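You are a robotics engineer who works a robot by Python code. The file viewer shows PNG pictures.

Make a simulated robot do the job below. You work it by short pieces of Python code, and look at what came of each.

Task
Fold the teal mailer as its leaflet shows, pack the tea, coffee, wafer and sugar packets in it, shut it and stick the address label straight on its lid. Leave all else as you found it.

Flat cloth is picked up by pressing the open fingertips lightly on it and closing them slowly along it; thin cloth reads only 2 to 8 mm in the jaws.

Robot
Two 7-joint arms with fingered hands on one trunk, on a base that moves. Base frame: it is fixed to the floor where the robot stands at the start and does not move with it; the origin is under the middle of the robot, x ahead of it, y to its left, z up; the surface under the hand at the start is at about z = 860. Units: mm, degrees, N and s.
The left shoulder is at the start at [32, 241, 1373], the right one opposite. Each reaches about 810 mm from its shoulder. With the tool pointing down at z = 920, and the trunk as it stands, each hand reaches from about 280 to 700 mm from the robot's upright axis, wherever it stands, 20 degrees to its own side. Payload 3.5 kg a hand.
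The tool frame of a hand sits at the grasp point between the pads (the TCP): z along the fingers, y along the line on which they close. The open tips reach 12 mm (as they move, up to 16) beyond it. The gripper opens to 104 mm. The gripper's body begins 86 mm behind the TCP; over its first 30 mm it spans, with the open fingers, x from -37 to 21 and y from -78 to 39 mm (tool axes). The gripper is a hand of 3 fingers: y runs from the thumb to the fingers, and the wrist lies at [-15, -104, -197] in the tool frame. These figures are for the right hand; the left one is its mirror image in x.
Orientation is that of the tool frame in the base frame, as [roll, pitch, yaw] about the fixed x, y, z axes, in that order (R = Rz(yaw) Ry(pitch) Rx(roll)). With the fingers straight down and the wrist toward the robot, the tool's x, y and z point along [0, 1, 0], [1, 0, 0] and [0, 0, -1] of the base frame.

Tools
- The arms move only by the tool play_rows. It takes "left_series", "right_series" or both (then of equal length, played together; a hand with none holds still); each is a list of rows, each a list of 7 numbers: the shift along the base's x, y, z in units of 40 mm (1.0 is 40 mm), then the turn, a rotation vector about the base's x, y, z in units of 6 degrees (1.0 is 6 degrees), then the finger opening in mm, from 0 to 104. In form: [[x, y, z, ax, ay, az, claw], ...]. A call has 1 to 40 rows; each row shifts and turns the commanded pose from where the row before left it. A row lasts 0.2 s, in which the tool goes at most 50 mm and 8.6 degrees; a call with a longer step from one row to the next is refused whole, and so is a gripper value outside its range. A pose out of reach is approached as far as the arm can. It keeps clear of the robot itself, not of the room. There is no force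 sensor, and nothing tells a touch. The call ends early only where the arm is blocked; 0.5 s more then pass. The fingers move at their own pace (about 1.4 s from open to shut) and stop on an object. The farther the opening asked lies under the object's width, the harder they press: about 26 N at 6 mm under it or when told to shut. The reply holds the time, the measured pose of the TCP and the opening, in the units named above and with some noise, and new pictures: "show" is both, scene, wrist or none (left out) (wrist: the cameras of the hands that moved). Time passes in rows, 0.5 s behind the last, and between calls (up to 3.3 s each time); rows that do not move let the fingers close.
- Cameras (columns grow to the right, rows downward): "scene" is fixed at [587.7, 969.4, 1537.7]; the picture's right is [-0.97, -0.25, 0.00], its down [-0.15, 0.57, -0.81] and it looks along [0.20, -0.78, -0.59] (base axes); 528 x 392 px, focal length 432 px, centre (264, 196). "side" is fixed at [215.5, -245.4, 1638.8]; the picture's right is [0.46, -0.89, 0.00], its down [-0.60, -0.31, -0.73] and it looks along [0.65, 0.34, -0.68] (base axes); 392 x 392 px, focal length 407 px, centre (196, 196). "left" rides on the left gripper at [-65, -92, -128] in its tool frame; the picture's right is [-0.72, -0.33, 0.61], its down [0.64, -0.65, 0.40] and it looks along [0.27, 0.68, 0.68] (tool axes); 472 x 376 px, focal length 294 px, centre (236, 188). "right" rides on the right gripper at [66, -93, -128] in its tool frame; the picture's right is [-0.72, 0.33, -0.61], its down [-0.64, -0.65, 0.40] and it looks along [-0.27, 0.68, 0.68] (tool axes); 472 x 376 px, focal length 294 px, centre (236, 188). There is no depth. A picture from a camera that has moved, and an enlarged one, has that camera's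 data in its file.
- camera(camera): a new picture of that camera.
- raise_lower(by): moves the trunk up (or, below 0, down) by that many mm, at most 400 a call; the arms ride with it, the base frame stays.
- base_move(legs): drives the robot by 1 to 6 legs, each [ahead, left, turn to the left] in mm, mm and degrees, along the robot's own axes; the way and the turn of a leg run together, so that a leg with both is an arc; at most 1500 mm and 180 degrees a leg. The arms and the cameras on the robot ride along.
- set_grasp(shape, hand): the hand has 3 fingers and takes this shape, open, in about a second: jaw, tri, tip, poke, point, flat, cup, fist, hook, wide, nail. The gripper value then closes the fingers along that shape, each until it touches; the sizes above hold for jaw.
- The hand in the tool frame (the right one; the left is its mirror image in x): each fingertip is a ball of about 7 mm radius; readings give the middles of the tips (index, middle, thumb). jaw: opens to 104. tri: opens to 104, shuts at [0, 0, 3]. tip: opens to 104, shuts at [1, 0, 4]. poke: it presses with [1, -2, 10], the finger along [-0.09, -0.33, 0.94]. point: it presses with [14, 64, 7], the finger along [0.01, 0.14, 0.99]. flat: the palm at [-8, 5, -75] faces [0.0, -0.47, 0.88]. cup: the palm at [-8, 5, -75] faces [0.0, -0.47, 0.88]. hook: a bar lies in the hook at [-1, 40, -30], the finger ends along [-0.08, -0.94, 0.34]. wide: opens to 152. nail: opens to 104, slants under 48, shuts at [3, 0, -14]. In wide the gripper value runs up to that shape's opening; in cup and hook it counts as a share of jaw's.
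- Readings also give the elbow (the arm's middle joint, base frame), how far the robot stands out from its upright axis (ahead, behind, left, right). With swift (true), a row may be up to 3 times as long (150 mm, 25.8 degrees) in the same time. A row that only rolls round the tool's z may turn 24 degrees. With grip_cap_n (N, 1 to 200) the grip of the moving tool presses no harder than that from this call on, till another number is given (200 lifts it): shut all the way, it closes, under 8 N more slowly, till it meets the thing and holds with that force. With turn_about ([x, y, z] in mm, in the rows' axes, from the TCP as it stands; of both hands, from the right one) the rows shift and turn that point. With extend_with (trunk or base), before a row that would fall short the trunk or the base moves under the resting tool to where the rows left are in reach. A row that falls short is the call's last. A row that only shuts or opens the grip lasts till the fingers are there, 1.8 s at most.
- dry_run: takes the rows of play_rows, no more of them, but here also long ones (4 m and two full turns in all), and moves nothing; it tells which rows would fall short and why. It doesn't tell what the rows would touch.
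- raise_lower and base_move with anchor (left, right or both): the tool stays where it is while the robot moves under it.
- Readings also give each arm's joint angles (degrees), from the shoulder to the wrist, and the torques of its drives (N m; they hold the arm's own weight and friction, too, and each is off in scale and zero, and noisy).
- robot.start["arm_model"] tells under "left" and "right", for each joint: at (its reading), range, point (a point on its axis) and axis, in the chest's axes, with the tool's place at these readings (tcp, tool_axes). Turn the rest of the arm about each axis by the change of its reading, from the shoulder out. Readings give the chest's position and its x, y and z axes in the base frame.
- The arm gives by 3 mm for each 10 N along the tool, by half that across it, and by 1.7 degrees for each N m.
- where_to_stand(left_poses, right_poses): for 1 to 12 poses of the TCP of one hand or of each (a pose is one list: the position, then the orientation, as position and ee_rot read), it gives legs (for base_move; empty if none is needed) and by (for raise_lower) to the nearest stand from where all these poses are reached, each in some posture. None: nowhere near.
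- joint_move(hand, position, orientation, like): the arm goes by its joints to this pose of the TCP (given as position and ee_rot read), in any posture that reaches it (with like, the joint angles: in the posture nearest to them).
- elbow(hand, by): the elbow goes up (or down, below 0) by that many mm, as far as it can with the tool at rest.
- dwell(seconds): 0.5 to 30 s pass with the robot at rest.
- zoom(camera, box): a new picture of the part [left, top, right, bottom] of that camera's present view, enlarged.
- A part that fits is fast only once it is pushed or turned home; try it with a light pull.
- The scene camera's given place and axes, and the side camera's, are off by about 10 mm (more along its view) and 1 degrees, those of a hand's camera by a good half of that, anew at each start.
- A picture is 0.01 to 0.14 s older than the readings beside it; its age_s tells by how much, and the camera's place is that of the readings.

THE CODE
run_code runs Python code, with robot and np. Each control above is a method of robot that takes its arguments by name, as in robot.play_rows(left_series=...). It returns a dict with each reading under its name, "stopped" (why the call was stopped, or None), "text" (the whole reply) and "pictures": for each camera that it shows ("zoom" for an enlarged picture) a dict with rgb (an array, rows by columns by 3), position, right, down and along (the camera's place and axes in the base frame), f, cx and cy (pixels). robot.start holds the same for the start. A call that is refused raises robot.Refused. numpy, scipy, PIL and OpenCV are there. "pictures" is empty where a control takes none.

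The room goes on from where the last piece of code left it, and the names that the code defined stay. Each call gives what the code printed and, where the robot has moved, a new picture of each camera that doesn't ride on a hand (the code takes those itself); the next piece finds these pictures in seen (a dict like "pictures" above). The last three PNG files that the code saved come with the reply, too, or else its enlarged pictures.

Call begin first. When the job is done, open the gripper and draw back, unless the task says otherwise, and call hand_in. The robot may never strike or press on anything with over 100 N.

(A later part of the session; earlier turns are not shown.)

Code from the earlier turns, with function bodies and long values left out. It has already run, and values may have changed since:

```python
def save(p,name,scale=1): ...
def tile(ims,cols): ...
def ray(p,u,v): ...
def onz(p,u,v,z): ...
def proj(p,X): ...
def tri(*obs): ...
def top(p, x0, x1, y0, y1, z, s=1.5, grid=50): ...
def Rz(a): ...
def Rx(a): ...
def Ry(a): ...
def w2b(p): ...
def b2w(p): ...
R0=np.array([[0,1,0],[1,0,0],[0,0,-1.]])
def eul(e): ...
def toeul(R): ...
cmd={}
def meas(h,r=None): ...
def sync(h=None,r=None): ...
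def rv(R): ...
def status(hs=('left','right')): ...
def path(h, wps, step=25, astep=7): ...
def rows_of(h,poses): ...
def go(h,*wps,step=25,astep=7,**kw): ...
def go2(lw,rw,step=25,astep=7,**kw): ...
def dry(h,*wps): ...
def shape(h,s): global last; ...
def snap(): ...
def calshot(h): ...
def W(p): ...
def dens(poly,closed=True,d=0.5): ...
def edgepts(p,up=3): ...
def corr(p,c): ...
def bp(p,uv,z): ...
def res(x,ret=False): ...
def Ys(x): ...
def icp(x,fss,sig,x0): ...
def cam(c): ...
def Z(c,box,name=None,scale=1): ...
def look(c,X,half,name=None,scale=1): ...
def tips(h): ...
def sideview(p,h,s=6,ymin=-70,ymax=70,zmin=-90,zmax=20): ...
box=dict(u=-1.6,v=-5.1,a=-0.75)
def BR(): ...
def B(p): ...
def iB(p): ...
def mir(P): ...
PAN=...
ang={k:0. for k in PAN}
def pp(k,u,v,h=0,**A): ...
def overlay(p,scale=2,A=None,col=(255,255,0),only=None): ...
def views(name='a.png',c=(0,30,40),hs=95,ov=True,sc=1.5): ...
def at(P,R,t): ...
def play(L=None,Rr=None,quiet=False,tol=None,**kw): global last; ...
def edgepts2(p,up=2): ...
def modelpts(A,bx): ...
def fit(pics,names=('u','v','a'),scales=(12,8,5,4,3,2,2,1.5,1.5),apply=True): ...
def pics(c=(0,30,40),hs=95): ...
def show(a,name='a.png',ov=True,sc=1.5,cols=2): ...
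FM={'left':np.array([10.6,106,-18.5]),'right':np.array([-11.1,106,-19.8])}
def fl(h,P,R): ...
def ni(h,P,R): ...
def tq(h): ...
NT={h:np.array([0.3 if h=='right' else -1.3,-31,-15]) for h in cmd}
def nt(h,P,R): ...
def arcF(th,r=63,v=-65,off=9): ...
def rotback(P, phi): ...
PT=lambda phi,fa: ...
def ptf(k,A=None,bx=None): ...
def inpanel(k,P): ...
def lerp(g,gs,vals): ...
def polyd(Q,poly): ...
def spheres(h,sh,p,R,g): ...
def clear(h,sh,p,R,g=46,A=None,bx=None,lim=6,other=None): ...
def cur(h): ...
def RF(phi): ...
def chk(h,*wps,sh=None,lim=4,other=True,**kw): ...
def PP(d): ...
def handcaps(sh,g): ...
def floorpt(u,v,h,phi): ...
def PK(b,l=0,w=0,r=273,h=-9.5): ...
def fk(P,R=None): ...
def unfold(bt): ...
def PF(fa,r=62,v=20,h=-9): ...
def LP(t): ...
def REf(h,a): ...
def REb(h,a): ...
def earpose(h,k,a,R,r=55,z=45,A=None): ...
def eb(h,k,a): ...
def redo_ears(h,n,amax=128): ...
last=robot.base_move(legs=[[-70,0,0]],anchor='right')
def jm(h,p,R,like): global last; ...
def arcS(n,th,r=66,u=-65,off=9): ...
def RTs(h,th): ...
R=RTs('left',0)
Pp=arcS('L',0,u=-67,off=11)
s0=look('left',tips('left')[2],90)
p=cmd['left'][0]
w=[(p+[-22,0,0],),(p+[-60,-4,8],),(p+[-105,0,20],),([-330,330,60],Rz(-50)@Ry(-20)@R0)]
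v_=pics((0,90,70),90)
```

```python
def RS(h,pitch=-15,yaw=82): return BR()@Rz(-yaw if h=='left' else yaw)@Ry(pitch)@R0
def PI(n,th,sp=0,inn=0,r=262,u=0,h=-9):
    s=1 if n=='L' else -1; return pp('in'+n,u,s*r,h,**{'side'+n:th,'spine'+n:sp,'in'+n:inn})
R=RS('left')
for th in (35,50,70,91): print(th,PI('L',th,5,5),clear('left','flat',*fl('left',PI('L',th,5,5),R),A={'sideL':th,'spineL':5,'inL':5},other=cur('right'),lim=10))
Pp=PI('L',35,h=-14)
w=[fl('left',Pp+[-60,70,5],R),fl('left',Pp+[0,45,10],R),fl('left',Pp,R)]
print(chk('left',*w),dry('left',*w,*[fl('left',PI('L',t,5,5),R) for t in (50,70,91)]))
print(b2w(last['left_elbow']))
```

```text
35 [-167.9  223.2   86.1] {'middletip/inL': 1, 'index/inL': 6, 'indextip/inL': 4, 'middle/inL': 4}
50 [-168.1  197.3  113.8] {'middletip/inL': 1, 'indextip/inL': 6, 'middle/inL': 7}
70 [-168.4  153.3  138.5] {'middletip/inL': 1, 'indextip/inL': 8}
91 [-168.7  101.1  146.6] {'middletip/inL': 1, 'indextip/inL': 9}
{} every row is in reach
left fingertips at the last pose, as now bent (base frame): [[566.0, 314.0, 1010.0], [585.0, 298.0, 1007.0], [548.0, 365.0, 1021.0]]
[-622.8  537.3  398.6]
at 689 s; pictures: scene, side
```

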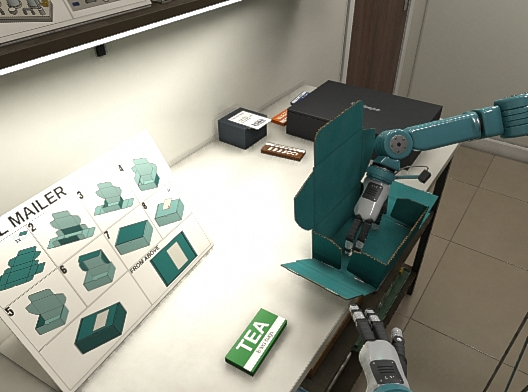

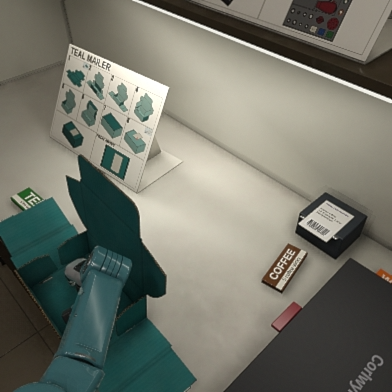

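```python
go('left',*w,step=15); print(b2w(last['left_elbow']))
go('left',*[fl('left',PI('L',t,min(5,(t-35)/3),min(5,(t-35)/3)),R) for t in np.arange(35,94,3.4)],step=10)
ang.update(sideL=88,spineL=7,inL=7)
v_=pics((0,70,80),90); fit(v_,('u','v','a','sideL','spineL'),scales=(10,8,5,4,3,2,2,1.5)); show(v_); print(inpanel('inL',tips('left')))
```

```text
left p [-193.2  327.7   27.1] err [-1.3  0.6  0.3] rerr [0.2 0.3 0.1] gap 95.9 J [ 42.  46. -39.  57. -70.  79.  84.]
[-465.9  444.7  262.6]
left p [-192.9  191.8  101.7] err [-0.1 -0.2  1.4] rerr [-0.1  0.3  0.2] gap 95.9 J [ 44.  46. -43.  87. -76.  67. 115.]
fit {'u': -169.3, 'v': -12.6, 'a': -0.5, 'sideL': 84.2, 'spineL': 19.0} [(406, 1306), (438, 815), (171, 444), (186, 247)]
[[-23.1 265.5 -15.2]
 [ -1.  265.4  -8.6]
 [-59.2 262.8 -56.6]]
at 703 s; pictures: scene, side, a.png
```

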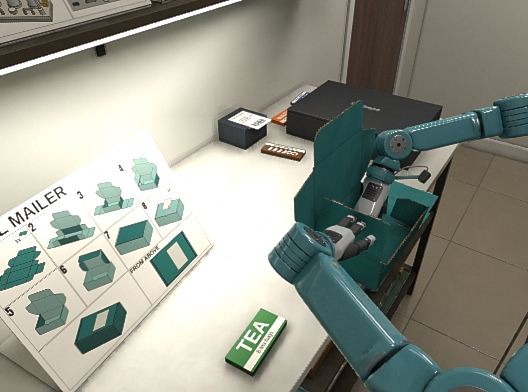

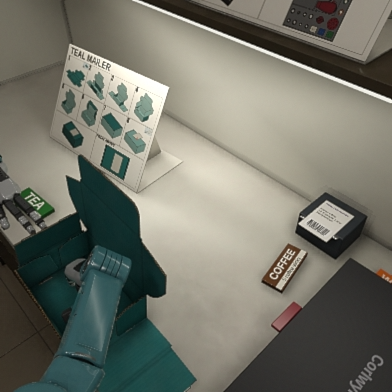

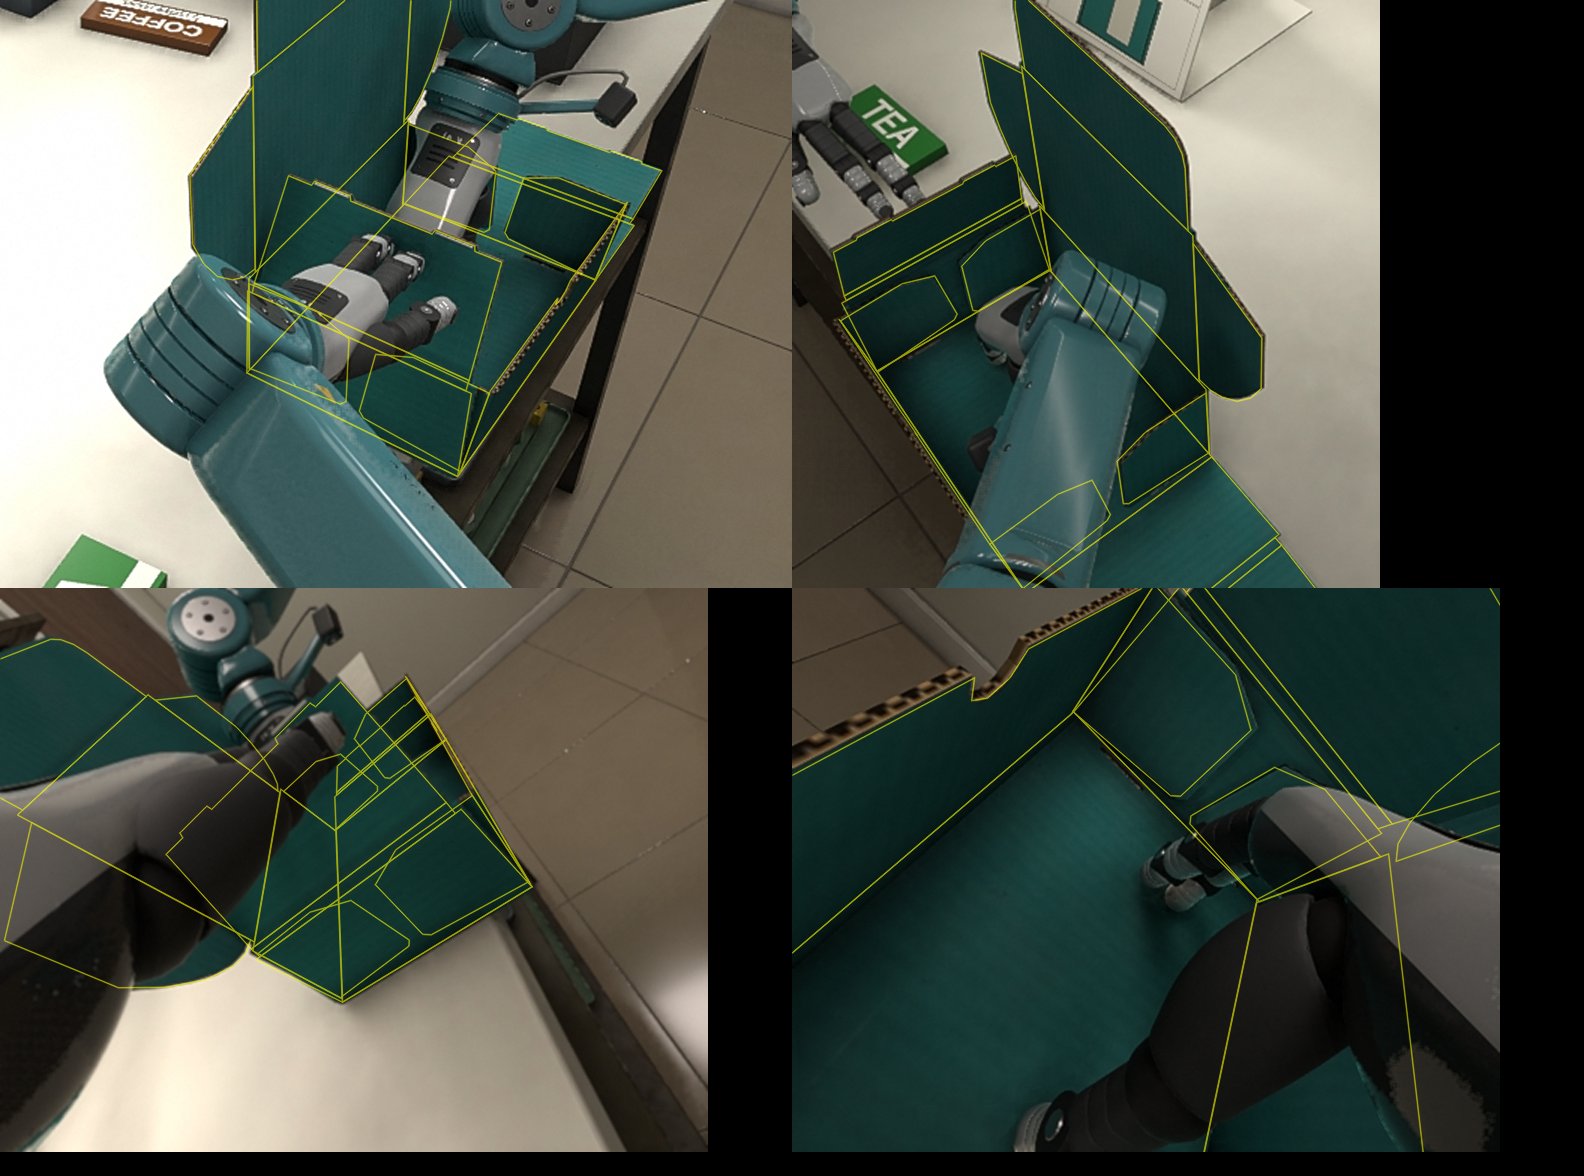

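```python
go('left',*[fl('left',PI('L',90,s,s),R) for s in (12,15,18)],step=6,quiet=True)
robot.dwell(seconds=4)
ang.update(sideL=89,spineL=20,inL=16)
v_=pics((0,70,80),90); fit(v_,('u','v','a','sideL','spineL'),scales=(10,8,5,4,3,2,2,1.5))
go('left',*[fl('left',PI('L',t,np.interp(t,[60,90],[0,10]),np.interp(t,[60,90],[0,10])),R) for t in np.arange(88,47,-5)],step=12,quiet=True)
go('left',(cmd['left'][0]+[0,30,0],),(cmd['left'][0]+[-20,50,70],),step=15)
ang.update(sideL=62,spineL=3,inL=2)
v_=pics((0,70,80),90); fit(v_,('sideL','spineL','front','back'),scales=(10,8,5,4,3,2,2,1.5)); show(v_)
```

```text
fit {'u': -168.9, 'v': -11.9, 'a': -0.5, 'sideL': 85.8, 'spineL': 21.3} [(361, 1219), (396, 781), (197, 548), (222, 260)]
left p [-211.2  356.3  129. ] err [-0.2  1.9  2.2] rerr [0.1 0.3 0.1] gap 95.9 J [ 42.  58. -34.  73. -64.  84.  96.]
fit {'sideL': 67.4, 'spineL': 7.8, 'front': 84.1, 'back': 85.8} [(400, 1065), (471, 887), (109, 417), (282, 479)]
at 722 s; pictures: scene, side, a.png
```

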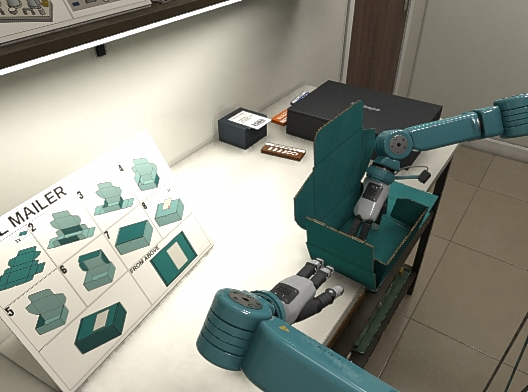

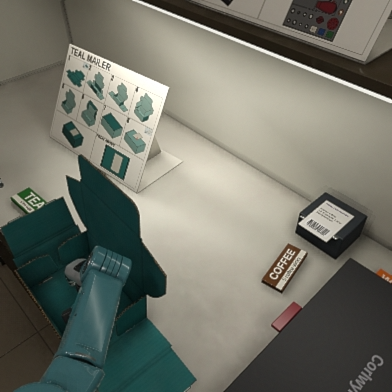

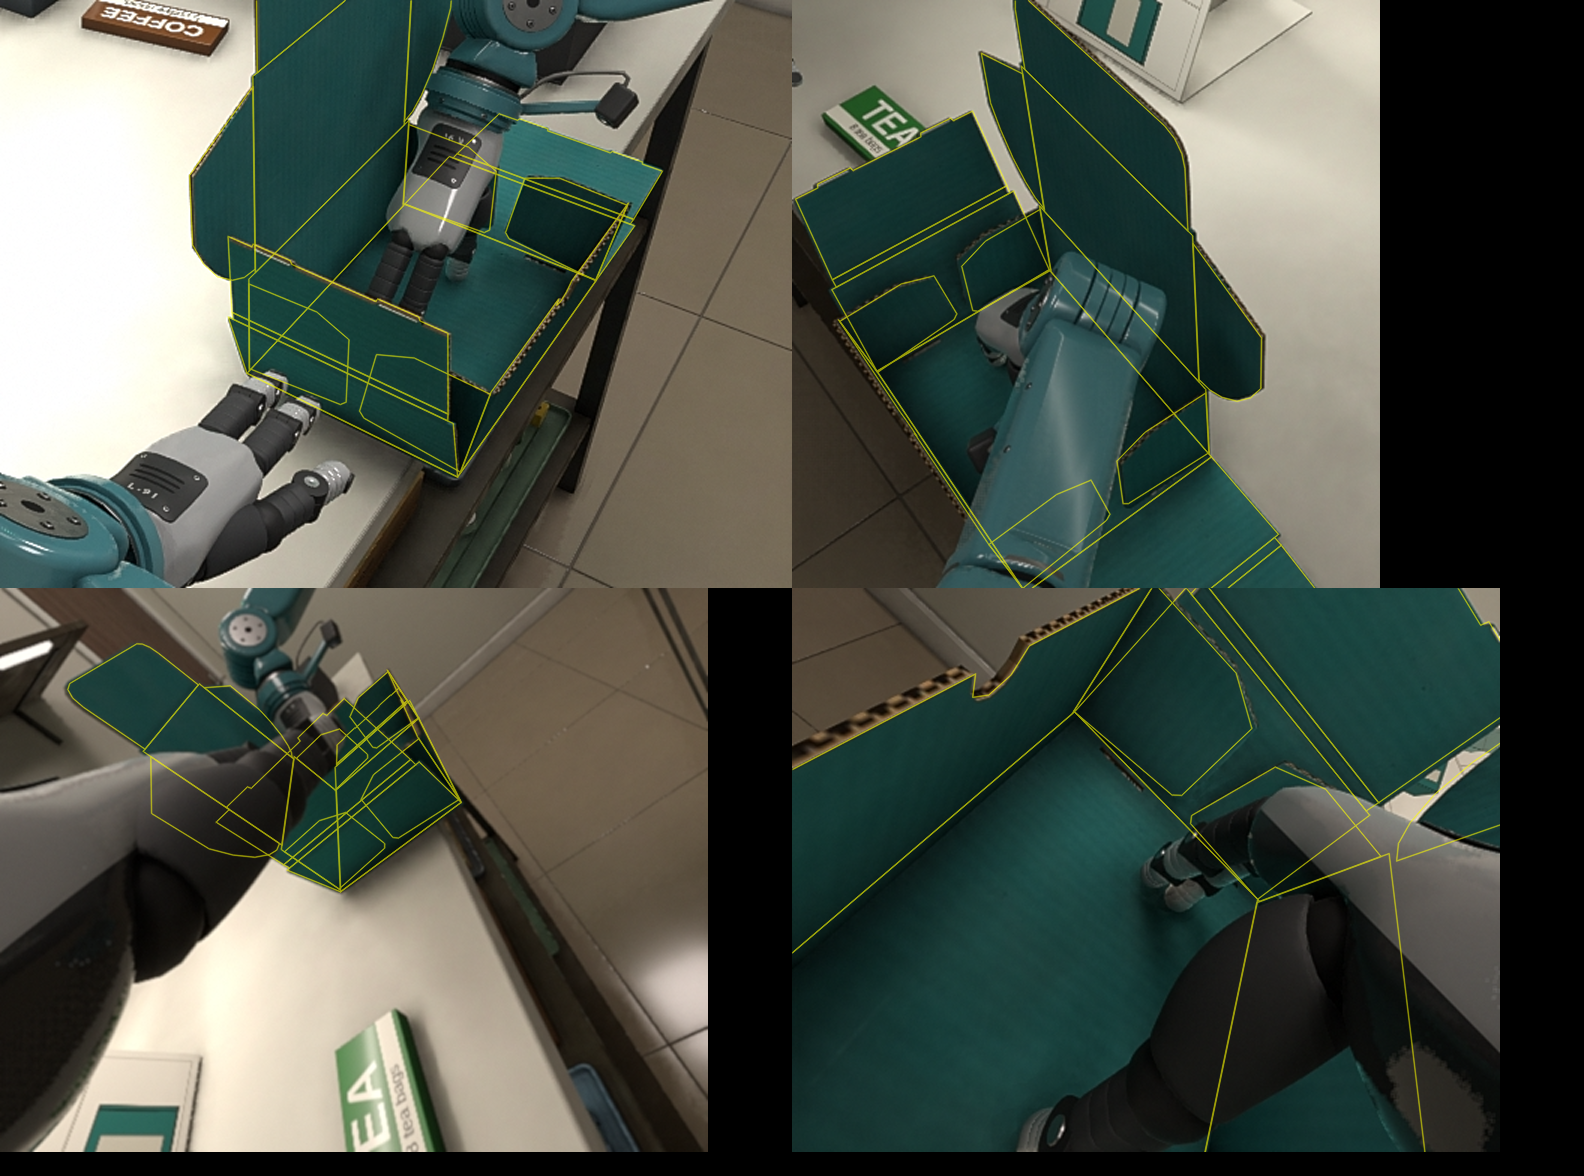

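```python
w=[(cmd['right'][0]+[0,0,105],),(B([-10,-200,115]),),([-290,-270,90],Rz(35)@Ry(-20)@R0)]
print(chk('right',*w),dry('right',*w)); go('right',*w,step=22)
shape('right','nail'); go('right',(None,None,46,1),(None,None,46,3),quiet=True); NT['right']=np.array(last['right_fingertips'][2]); print(NT)
RL=BR()@Rz(-90)@R0
w=[(B([-20,330,200]),RL)]; print(chk('left',*w),dry('left',*w)); go('left',*w)
shape('left','jaw')
w=[(B([5,-10,195]),RL,104),(B([5,-10,22]),RL)]; print(chk('left',*w,lim=10),dry('left',*w))
```

```text
{'wrist/lid': (0, 0), 'wrist/tuck': (2, 1), 'wrist/wingR': (0, 0)} every row is in reach
right fingertips at the last pose, as now bent (base frame): [[387.0, 17.0, 968.0], [391.0, -1.0, 967.0], [279.0, -16.0, 929.0]]
right p [-289.9 -270.7   89.7] err [ 0.1 -0.7 -0.3] rerr [-0.3  0.1  0.2] gap 101.8 J [ -1.  88. -39. 131. -17. -15.  82.]
right nail [[1.0, 59.2, 1.5], [-9.8, -2.4, -42.0], [0.1, -59.4, 1.1]] 98.3
{'left': array([ -1.7, -30.9, -13.9]), 'right': array([ -0.6, -30.9, -14.6])}
{} every row is in reach
left fingertips at the last pose, as now bent (base frame): [[604.0, 421.0, 1086.0], [620.0, 404.0, 1081.0], [591.0, 470.0, 1108.0]]
left p [-183.5  320.1  203. ] err [2.4 1.8 3. ] rerr [0.2 0.2 0.2] gap 95.9 J [ 62.  52. -43.  78. -78.  95. 110.]
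left jaw [[-5.7, 60.1, 1.6], [11.0, 61.7, 3.1], [-11.2, -50.4, 4.2]] 100.0
{'wrist/tuck': (4, 42), 'wrist/lid': (3, 43), 'wrist/wingL': (5, 43), 'middletip/floor': (8, 43), 'indextip/floor': (8, 43), 'thumbtip/floor': (10, 43)} every row is in reach
left fingertips at the last pose, as now bent (base frame): [[516.0, 130.0, 880.0], [531.0, 121.0, 879.0], [554.0, 233.0, 879.0]]
at 735 s; pictures: scene, side
```

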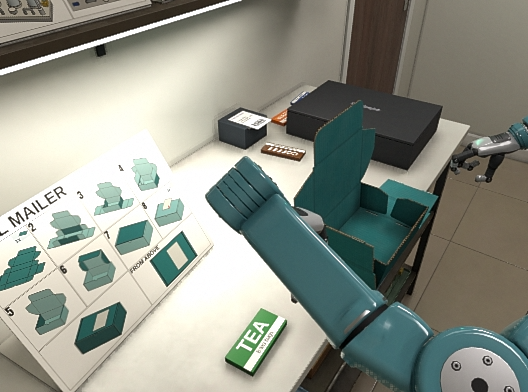

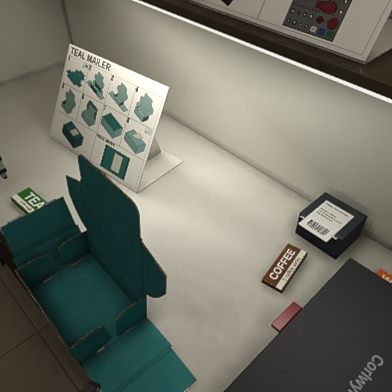

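```python
def forearm(h):
    p,R=meas(h); wr=p+R@[-15 if h=='right' else 15,-104,-197]; e=b2w(last[h+'_elbow']); X=e+np.linspace(0,1,30)[:,None]*(wr-e); out={}
    for k in PAN:
        Rr,t=ptf(k); d=(polyd((X-t)@Rr,PAN[k][3])-45).min()
        if d<60: out[k]=int(d)
    return e,wr,out
go('left',(B([0,-10,195]),RL,104),(B([0,-10,110]),RL)); print(forearm('left'))
last=robot.elbow(hand='left',by=70); status(['left']); print(forearm('left'))
go('left',(B([0,-10,22]),RL),step=15); print(forearm('left'))
go('left',(B([0,-10,6]),RL),step=6); print(iB(tips('left')),forearm('left'))
R=RTs('right',0); Pp=arcS('R',0,u=-67,off=11)
w=[nt('right',Pp+[-32,-12,50],R),nt('right',Pp+[-30,-10,0],R),nt('right',Pp,R)]
v_=pics((0,-40,80),100); fit(v_,('u','v','a'),scales=(8,5,4,3,2,2,1.5)); show(v_)
print(chk('right',*w),dry('right',*w,*[nt('right',arcS('R',t,u=-67),RTs('right',t)) for t in (20,40,64)]))
```

```text
left p [-168.6  -19.9  112.4] err [0.5 2.  2.4] rerr [0.1 0.1 0.2] gap 96.8 J [  63.   12.  -62.   73. -100.   71.  137.]
(array([-352.3,  278.9,  281.7]), array([-152.7,   83.7,  309.6]), {'tuck': 40})
left p [-168.4  -19.5  112.3] err [0.6 2.3 2.3] rerr [0.1 0.1 0.2] gap 96.8 J [ 80.  16. -89.  73. -78.  54. 137.]
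(array([-328.1,  302.4,  349.5]), array([-152.5,   84. ,  309.5]), {'tuck': 40})
left p [-167.4  -18.7   22.3] err [1.6 3.2 0.3] rerr [0.  0.2 0.2] gap 96.8 J [ 70.  12. -90.  62. -78.  49. 126.]
(array([-342.2,  276.3,  301.6]), array([-151.2,   85.2,  219.2]), {'lid': 31, 'tuck': 32, 'inL': 36, 'wingL': 31})
left p [-168.8  -20.7   11.3] err [0.2 1.2 5.3] rerr [-1.4 -0.3  0.1] gap 95.7 J [ 68.  11. -89.  60. -77.  48. 122.]
[[ -5.5 -66.5   9. ]
 [ 10.5 -66.7   9.8]
 [ -0.1  51.5   8.4]] (array([-343.1,  270.6,  291.3]), array([-154.1,   88. ,  205.8]), {'lid': 33, 'tuck': 38, 'inL': 24, 'wingL': 33})
fit {'u': -169.5, 'v': -13.8, 'a': -0.4} [(463, 1032), (387, 785), (199, 248), (394, 504)]
{'thumbtip/sideR': (2, 15), 'thumb/sideR': (4, 16)} every row is in reach
right fingertips at the last pose, as now bent (base frame): [[479.0, 78.0, 929.0], [438.0, 84.0, 954.0], [420.0, 73.0, 916.0]]
at 747 s; pictures: scene, side, a.png
```

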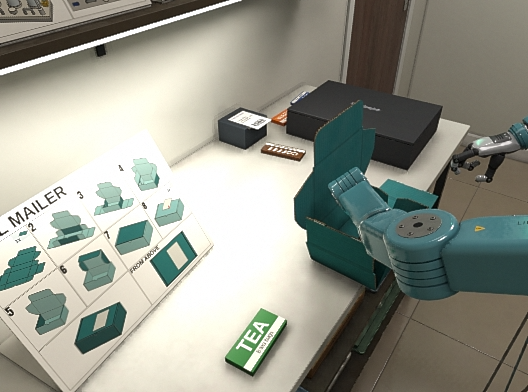

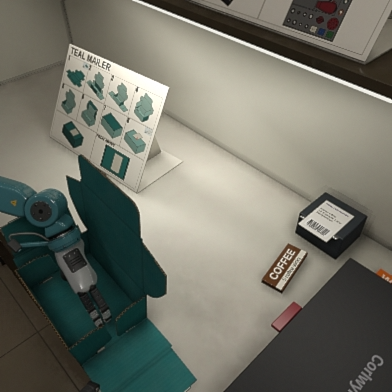

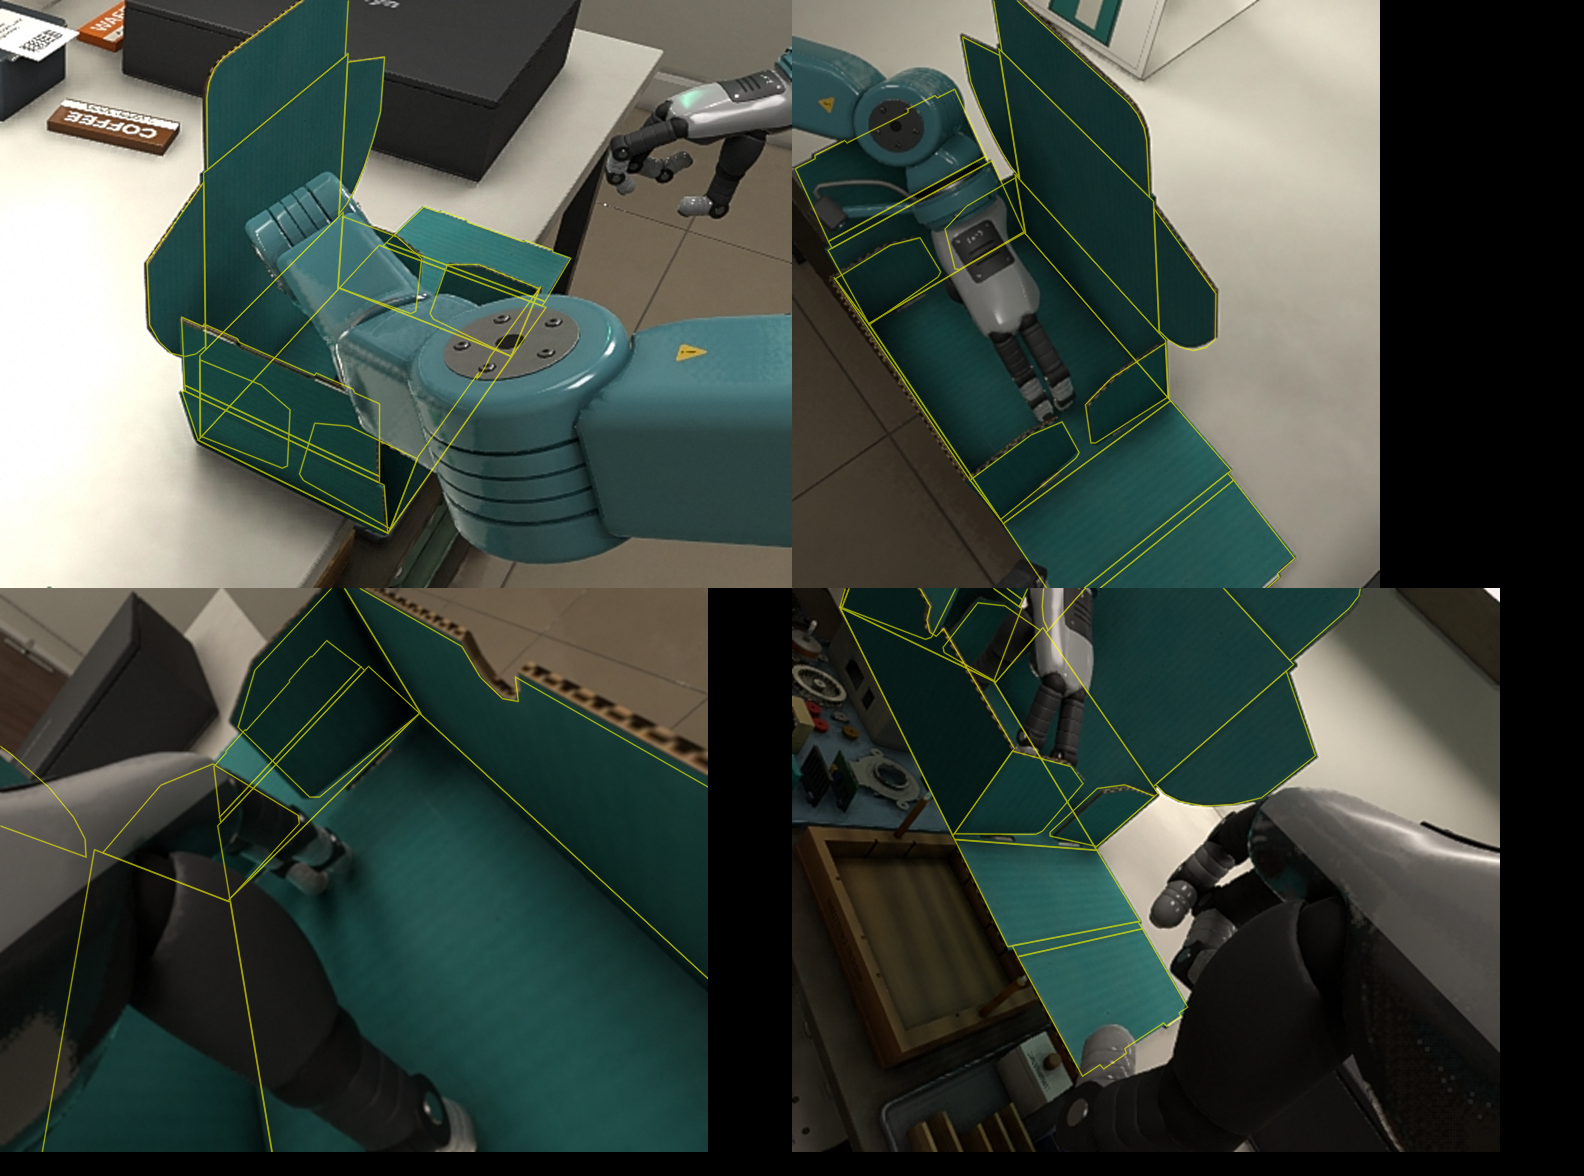

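```python
w=[nt('right',arcS('R',0,u=-67,off=12)+d,R) for d in (np.array([-32,-12,50]),np.array([-30,-10,0]),np.zeros(3))]
go('right',*w[:2],step=20); go('right',w[2],step=6)
go('right',*[nt('right',arcS('R',t,u=-67),RTs('right',t)) for t in np.arange(0,63,4)],step=8)
ang['sideR']=58
v_=pics((0,-70,70),90); fit(v_,('u','v','a','sideR'),scales=(10,8,5,4,3,2,2,1.5)); show(v_); print(inpanel('sideR',tips('right')))
go('right',*[nt('right',arcS('R',t,u=-67),RTs('right',t)) for t in np.arange(56,31,-4)],step=8,quiet=True)
ang['sideR']=35
p=cmd['right'][0]; w=[(p+[-22,0,0],),(p+[-60,4,8],),(p+[-105,0,20],),([-300,-290,75],Rz(40)@Ry(-20)@R0)]
print(chk('right',*w),dry('right',*w)); go('right',*w,step=15)
shape('right','flat'); go('right',(None,None,104,4),quiet=True); FM['right']=np.array(last['right_fingertips'][1])
v_=pics((0,-70,70),90); fit(v_,('u','v','a','sideR'),scales=(10,8,5,4,3,2,2,1.5)); show(v_,'b.png')
R=RS('right'); Pp=PI('R',ang['sideR'],h=-14)
w=[fl('right',Pp+[-90,-50,15],RS('right',-15,60)),fl('right',Pp+[-30,-45,15],R),fl('right',Pp+[0,-40,12],R),fl('right',Pp,R)]
print(chk('right',*w,lim=10),dry('right',*w,*[fl('right',PI('R',t,5,5),R) for t in (50,70,91)]))
```

```text
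right p [-236.9 -195.6   -9.7] err [-1.8  1.6  1. ] rerr [-0.3 -0.1  0.1] gap 44.1 J [  4.  49. -46. 115. -28. -37.  72.]
right p [-206.8 -184.2   -9.7] err [-1.7  3.   1. ] rerr [-0.2 -0.1  0.1] gap 44.1 J [ 11.  46. -49. 111. -23. -37.  69.]
right p [-205.2 -163.5   49.5] err [-0.2 -0.2  0.5] rerr [ 0.1 -0.1 -0. ] gap 45.6 J [ 25.  36. -61. 120. -19. -76.  38.]
fit {'u': -169.6, 'v': -13.3, 'a': -0.2, 'sideR': 61.2} [(463, 1230), (244, 617), (212, 335), (322, 532)]
[[ -14.7 -183.8   19.3]
 [ -54.8 -209.4   21.8]
 [ -68.5 -182.8   -9. ]]
{'middletip/sideR': (3, 0), 'thumbtip/sideR': (3, 0), 'middle/sideR': (3, 0), 'middle/spineR': (3, 0)} every row is in reach
right fingertips at the last pose, as now bent (base frame): [[339.0, -9.0, 959.0], [301.0, -32.0, 978.0], [284.0, -27.0, 939.0]]
right p [-299.3 -290.4   74.8] err [ 0.7 -0.4 -0.2] rerr [-0.  -0.1  0.2] gap 45.8 J [ -3.  90. -40. 125. -67.  -7. 129.]
right flat [[10.6, 93.5, -22.2], [-10.6, 98.9, -12.4], [48.3, 51.0, -45.4]] 96.0
fit {'u': -169.0, 'v': -13.5, 'a': 0.6, 'sideR': 45.8} [(550, 1129), (373, 677), (55, 276), (112, 179)]
{'middletip/inR': (-1, 0), 'middle/inR': (6, 0), 'indextip/inR': (10, 1)} right hand would fall short: row 1, 2, 3, 4, 5, 6, 7, 8, 9 (row 1: joint 7 at its end (1 is at the shoulder); short by 7.0 mm and 2.0 degrees; another posture of the arm reaches the last pose; with extend_with the robot looks for a place from which the rows are in reach)
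right fingertips at the last pose, as now bent (base frame): [[477.0, 85.0, 1005.0], [501.0, 83.0, 1003.0], [430.0, 60.0, 1017.0]]
at 773 s; pictures: scene, side, a.png, b.png
```

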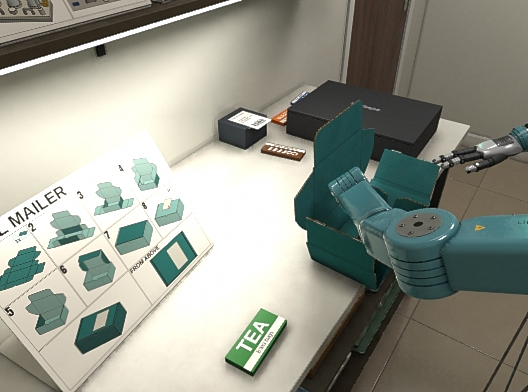

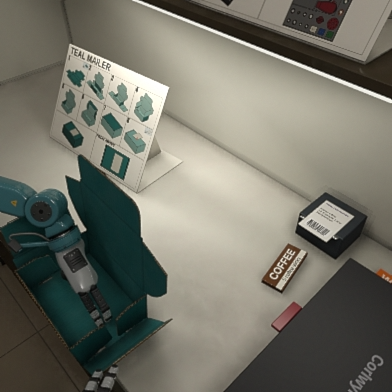

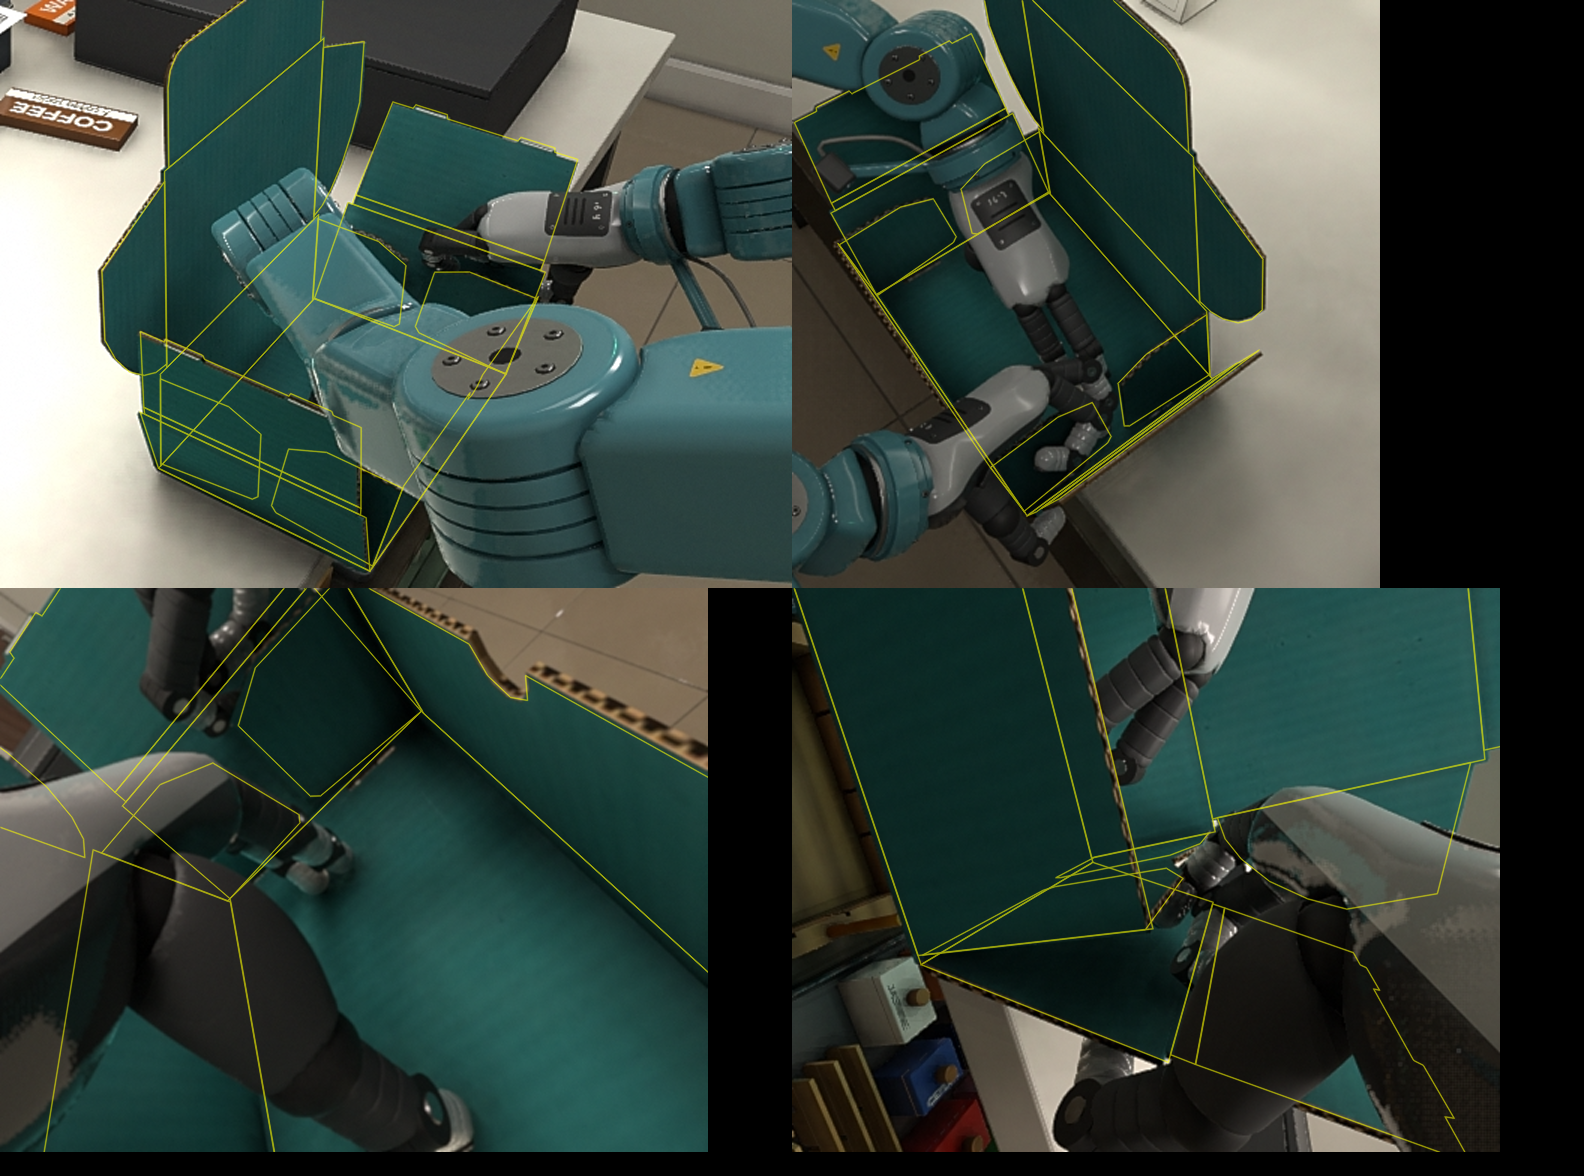

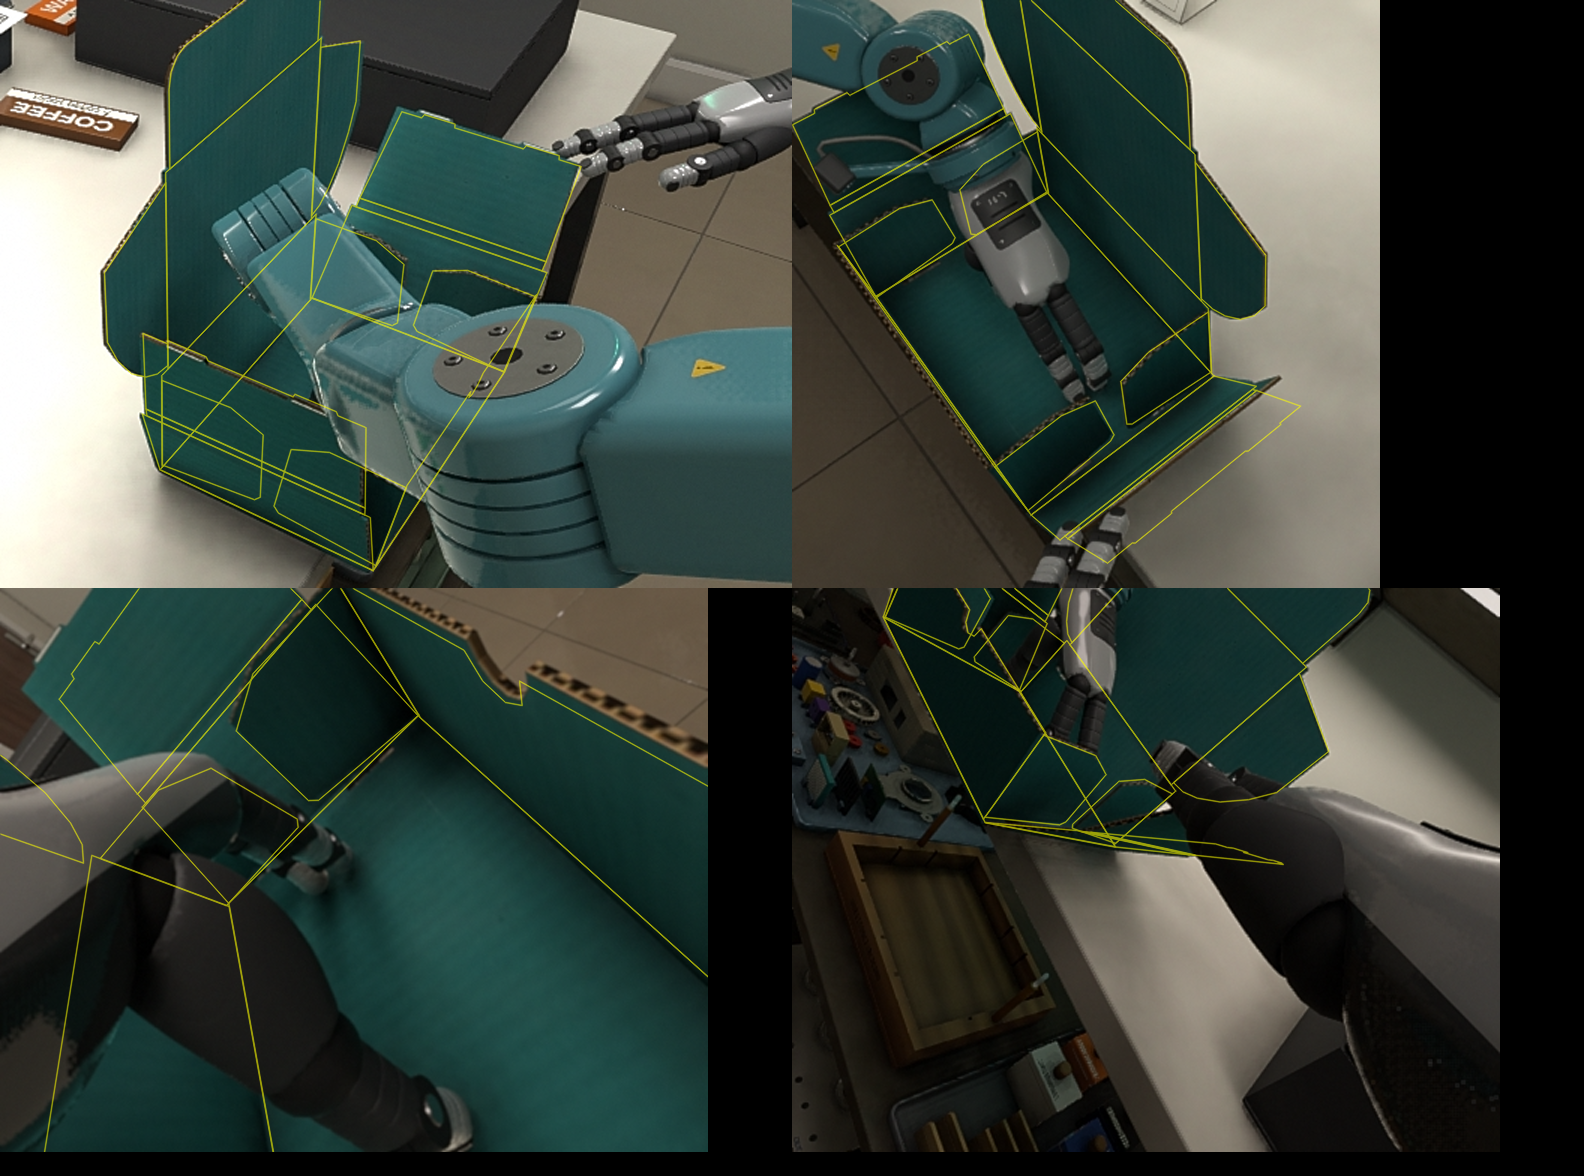

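```python
w=[(cmd['right'][0]+[-25,-20,0],),([-330,-320,95],Rz(45)@Ry(5)@R0)]
print(dry('right',*w)); go('right',*w,step=12,astep=4)
box.update(u=-169.6,v=-13.3,a=-0.2); ang['sideR']=40
v_=pics((0,-70,70),90); fit(v_,('sideR',),scales=(10,8,5,4,3,2,2,1.5)); fit(v_,('u','v','a','sideR','spineR'),scales=(4,3,2,2,1.5))
R=RS('right',-8,80); Pp=PI('R',ang['sideR'],ang['spineR'],h=-14)
w=[fl('right',Pp+[-50,-45,12],R),fl('right',Pp+[0,-40,12],R),fl('right',Pp,R)]
print(chk('right',*w,lim=10),dry('right',*w,*[fl('right',PI('R',t,5,5),R) for t in (50,70,91)])); show(v_)
```

```text
every row is in reach
right fingertips at the last pose, as now bent (base frame): [[364.0, 14.0, 970.0], [381.0, -2.0, 966.0], [318.0, 26.0, 997.0]]
right p [-328.7 -320.8   95.6] err [ 1.3 -0.8  0.6] rerr [-0.1 -0.1 -0. ] gap 96.0 J [-34. 128. -14. 130. -38.  -8. 126.]
fit {'sideR': 39.8} [(479, 1076), (392, 738), (214, 309), (110, 324)]
fit {'u': -169.0, 'v': -14.0, 'a': 0.1, 'sideR': 38.3, 'spineR': 3.2} [(517, 1076), (419, 738), (208, 309), (170, 324)]
{'middletip/inR': (-5, 0), 'middle/inR': (2, 1), 'index/inR': (10, 18), 'indextip/inR': (9, 18)} right hand would fall short: row 3, 4 (row 3: joint 1 at its end (1 is at the shoulder); short by 41.0 mm and 0.0 degrees; another posture of the arm reaches the last pose; with extend_with the robot looks for a place from which the rows are in reach)
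right fingertips at the last pose, as now bent (base frame): [[475.0, 86.0, 1007.0], [499.0, 83.0, 1004.0], [428.0, 65.0, 1024.0]]
at 782 s; pictures: scene, side, a.png
```

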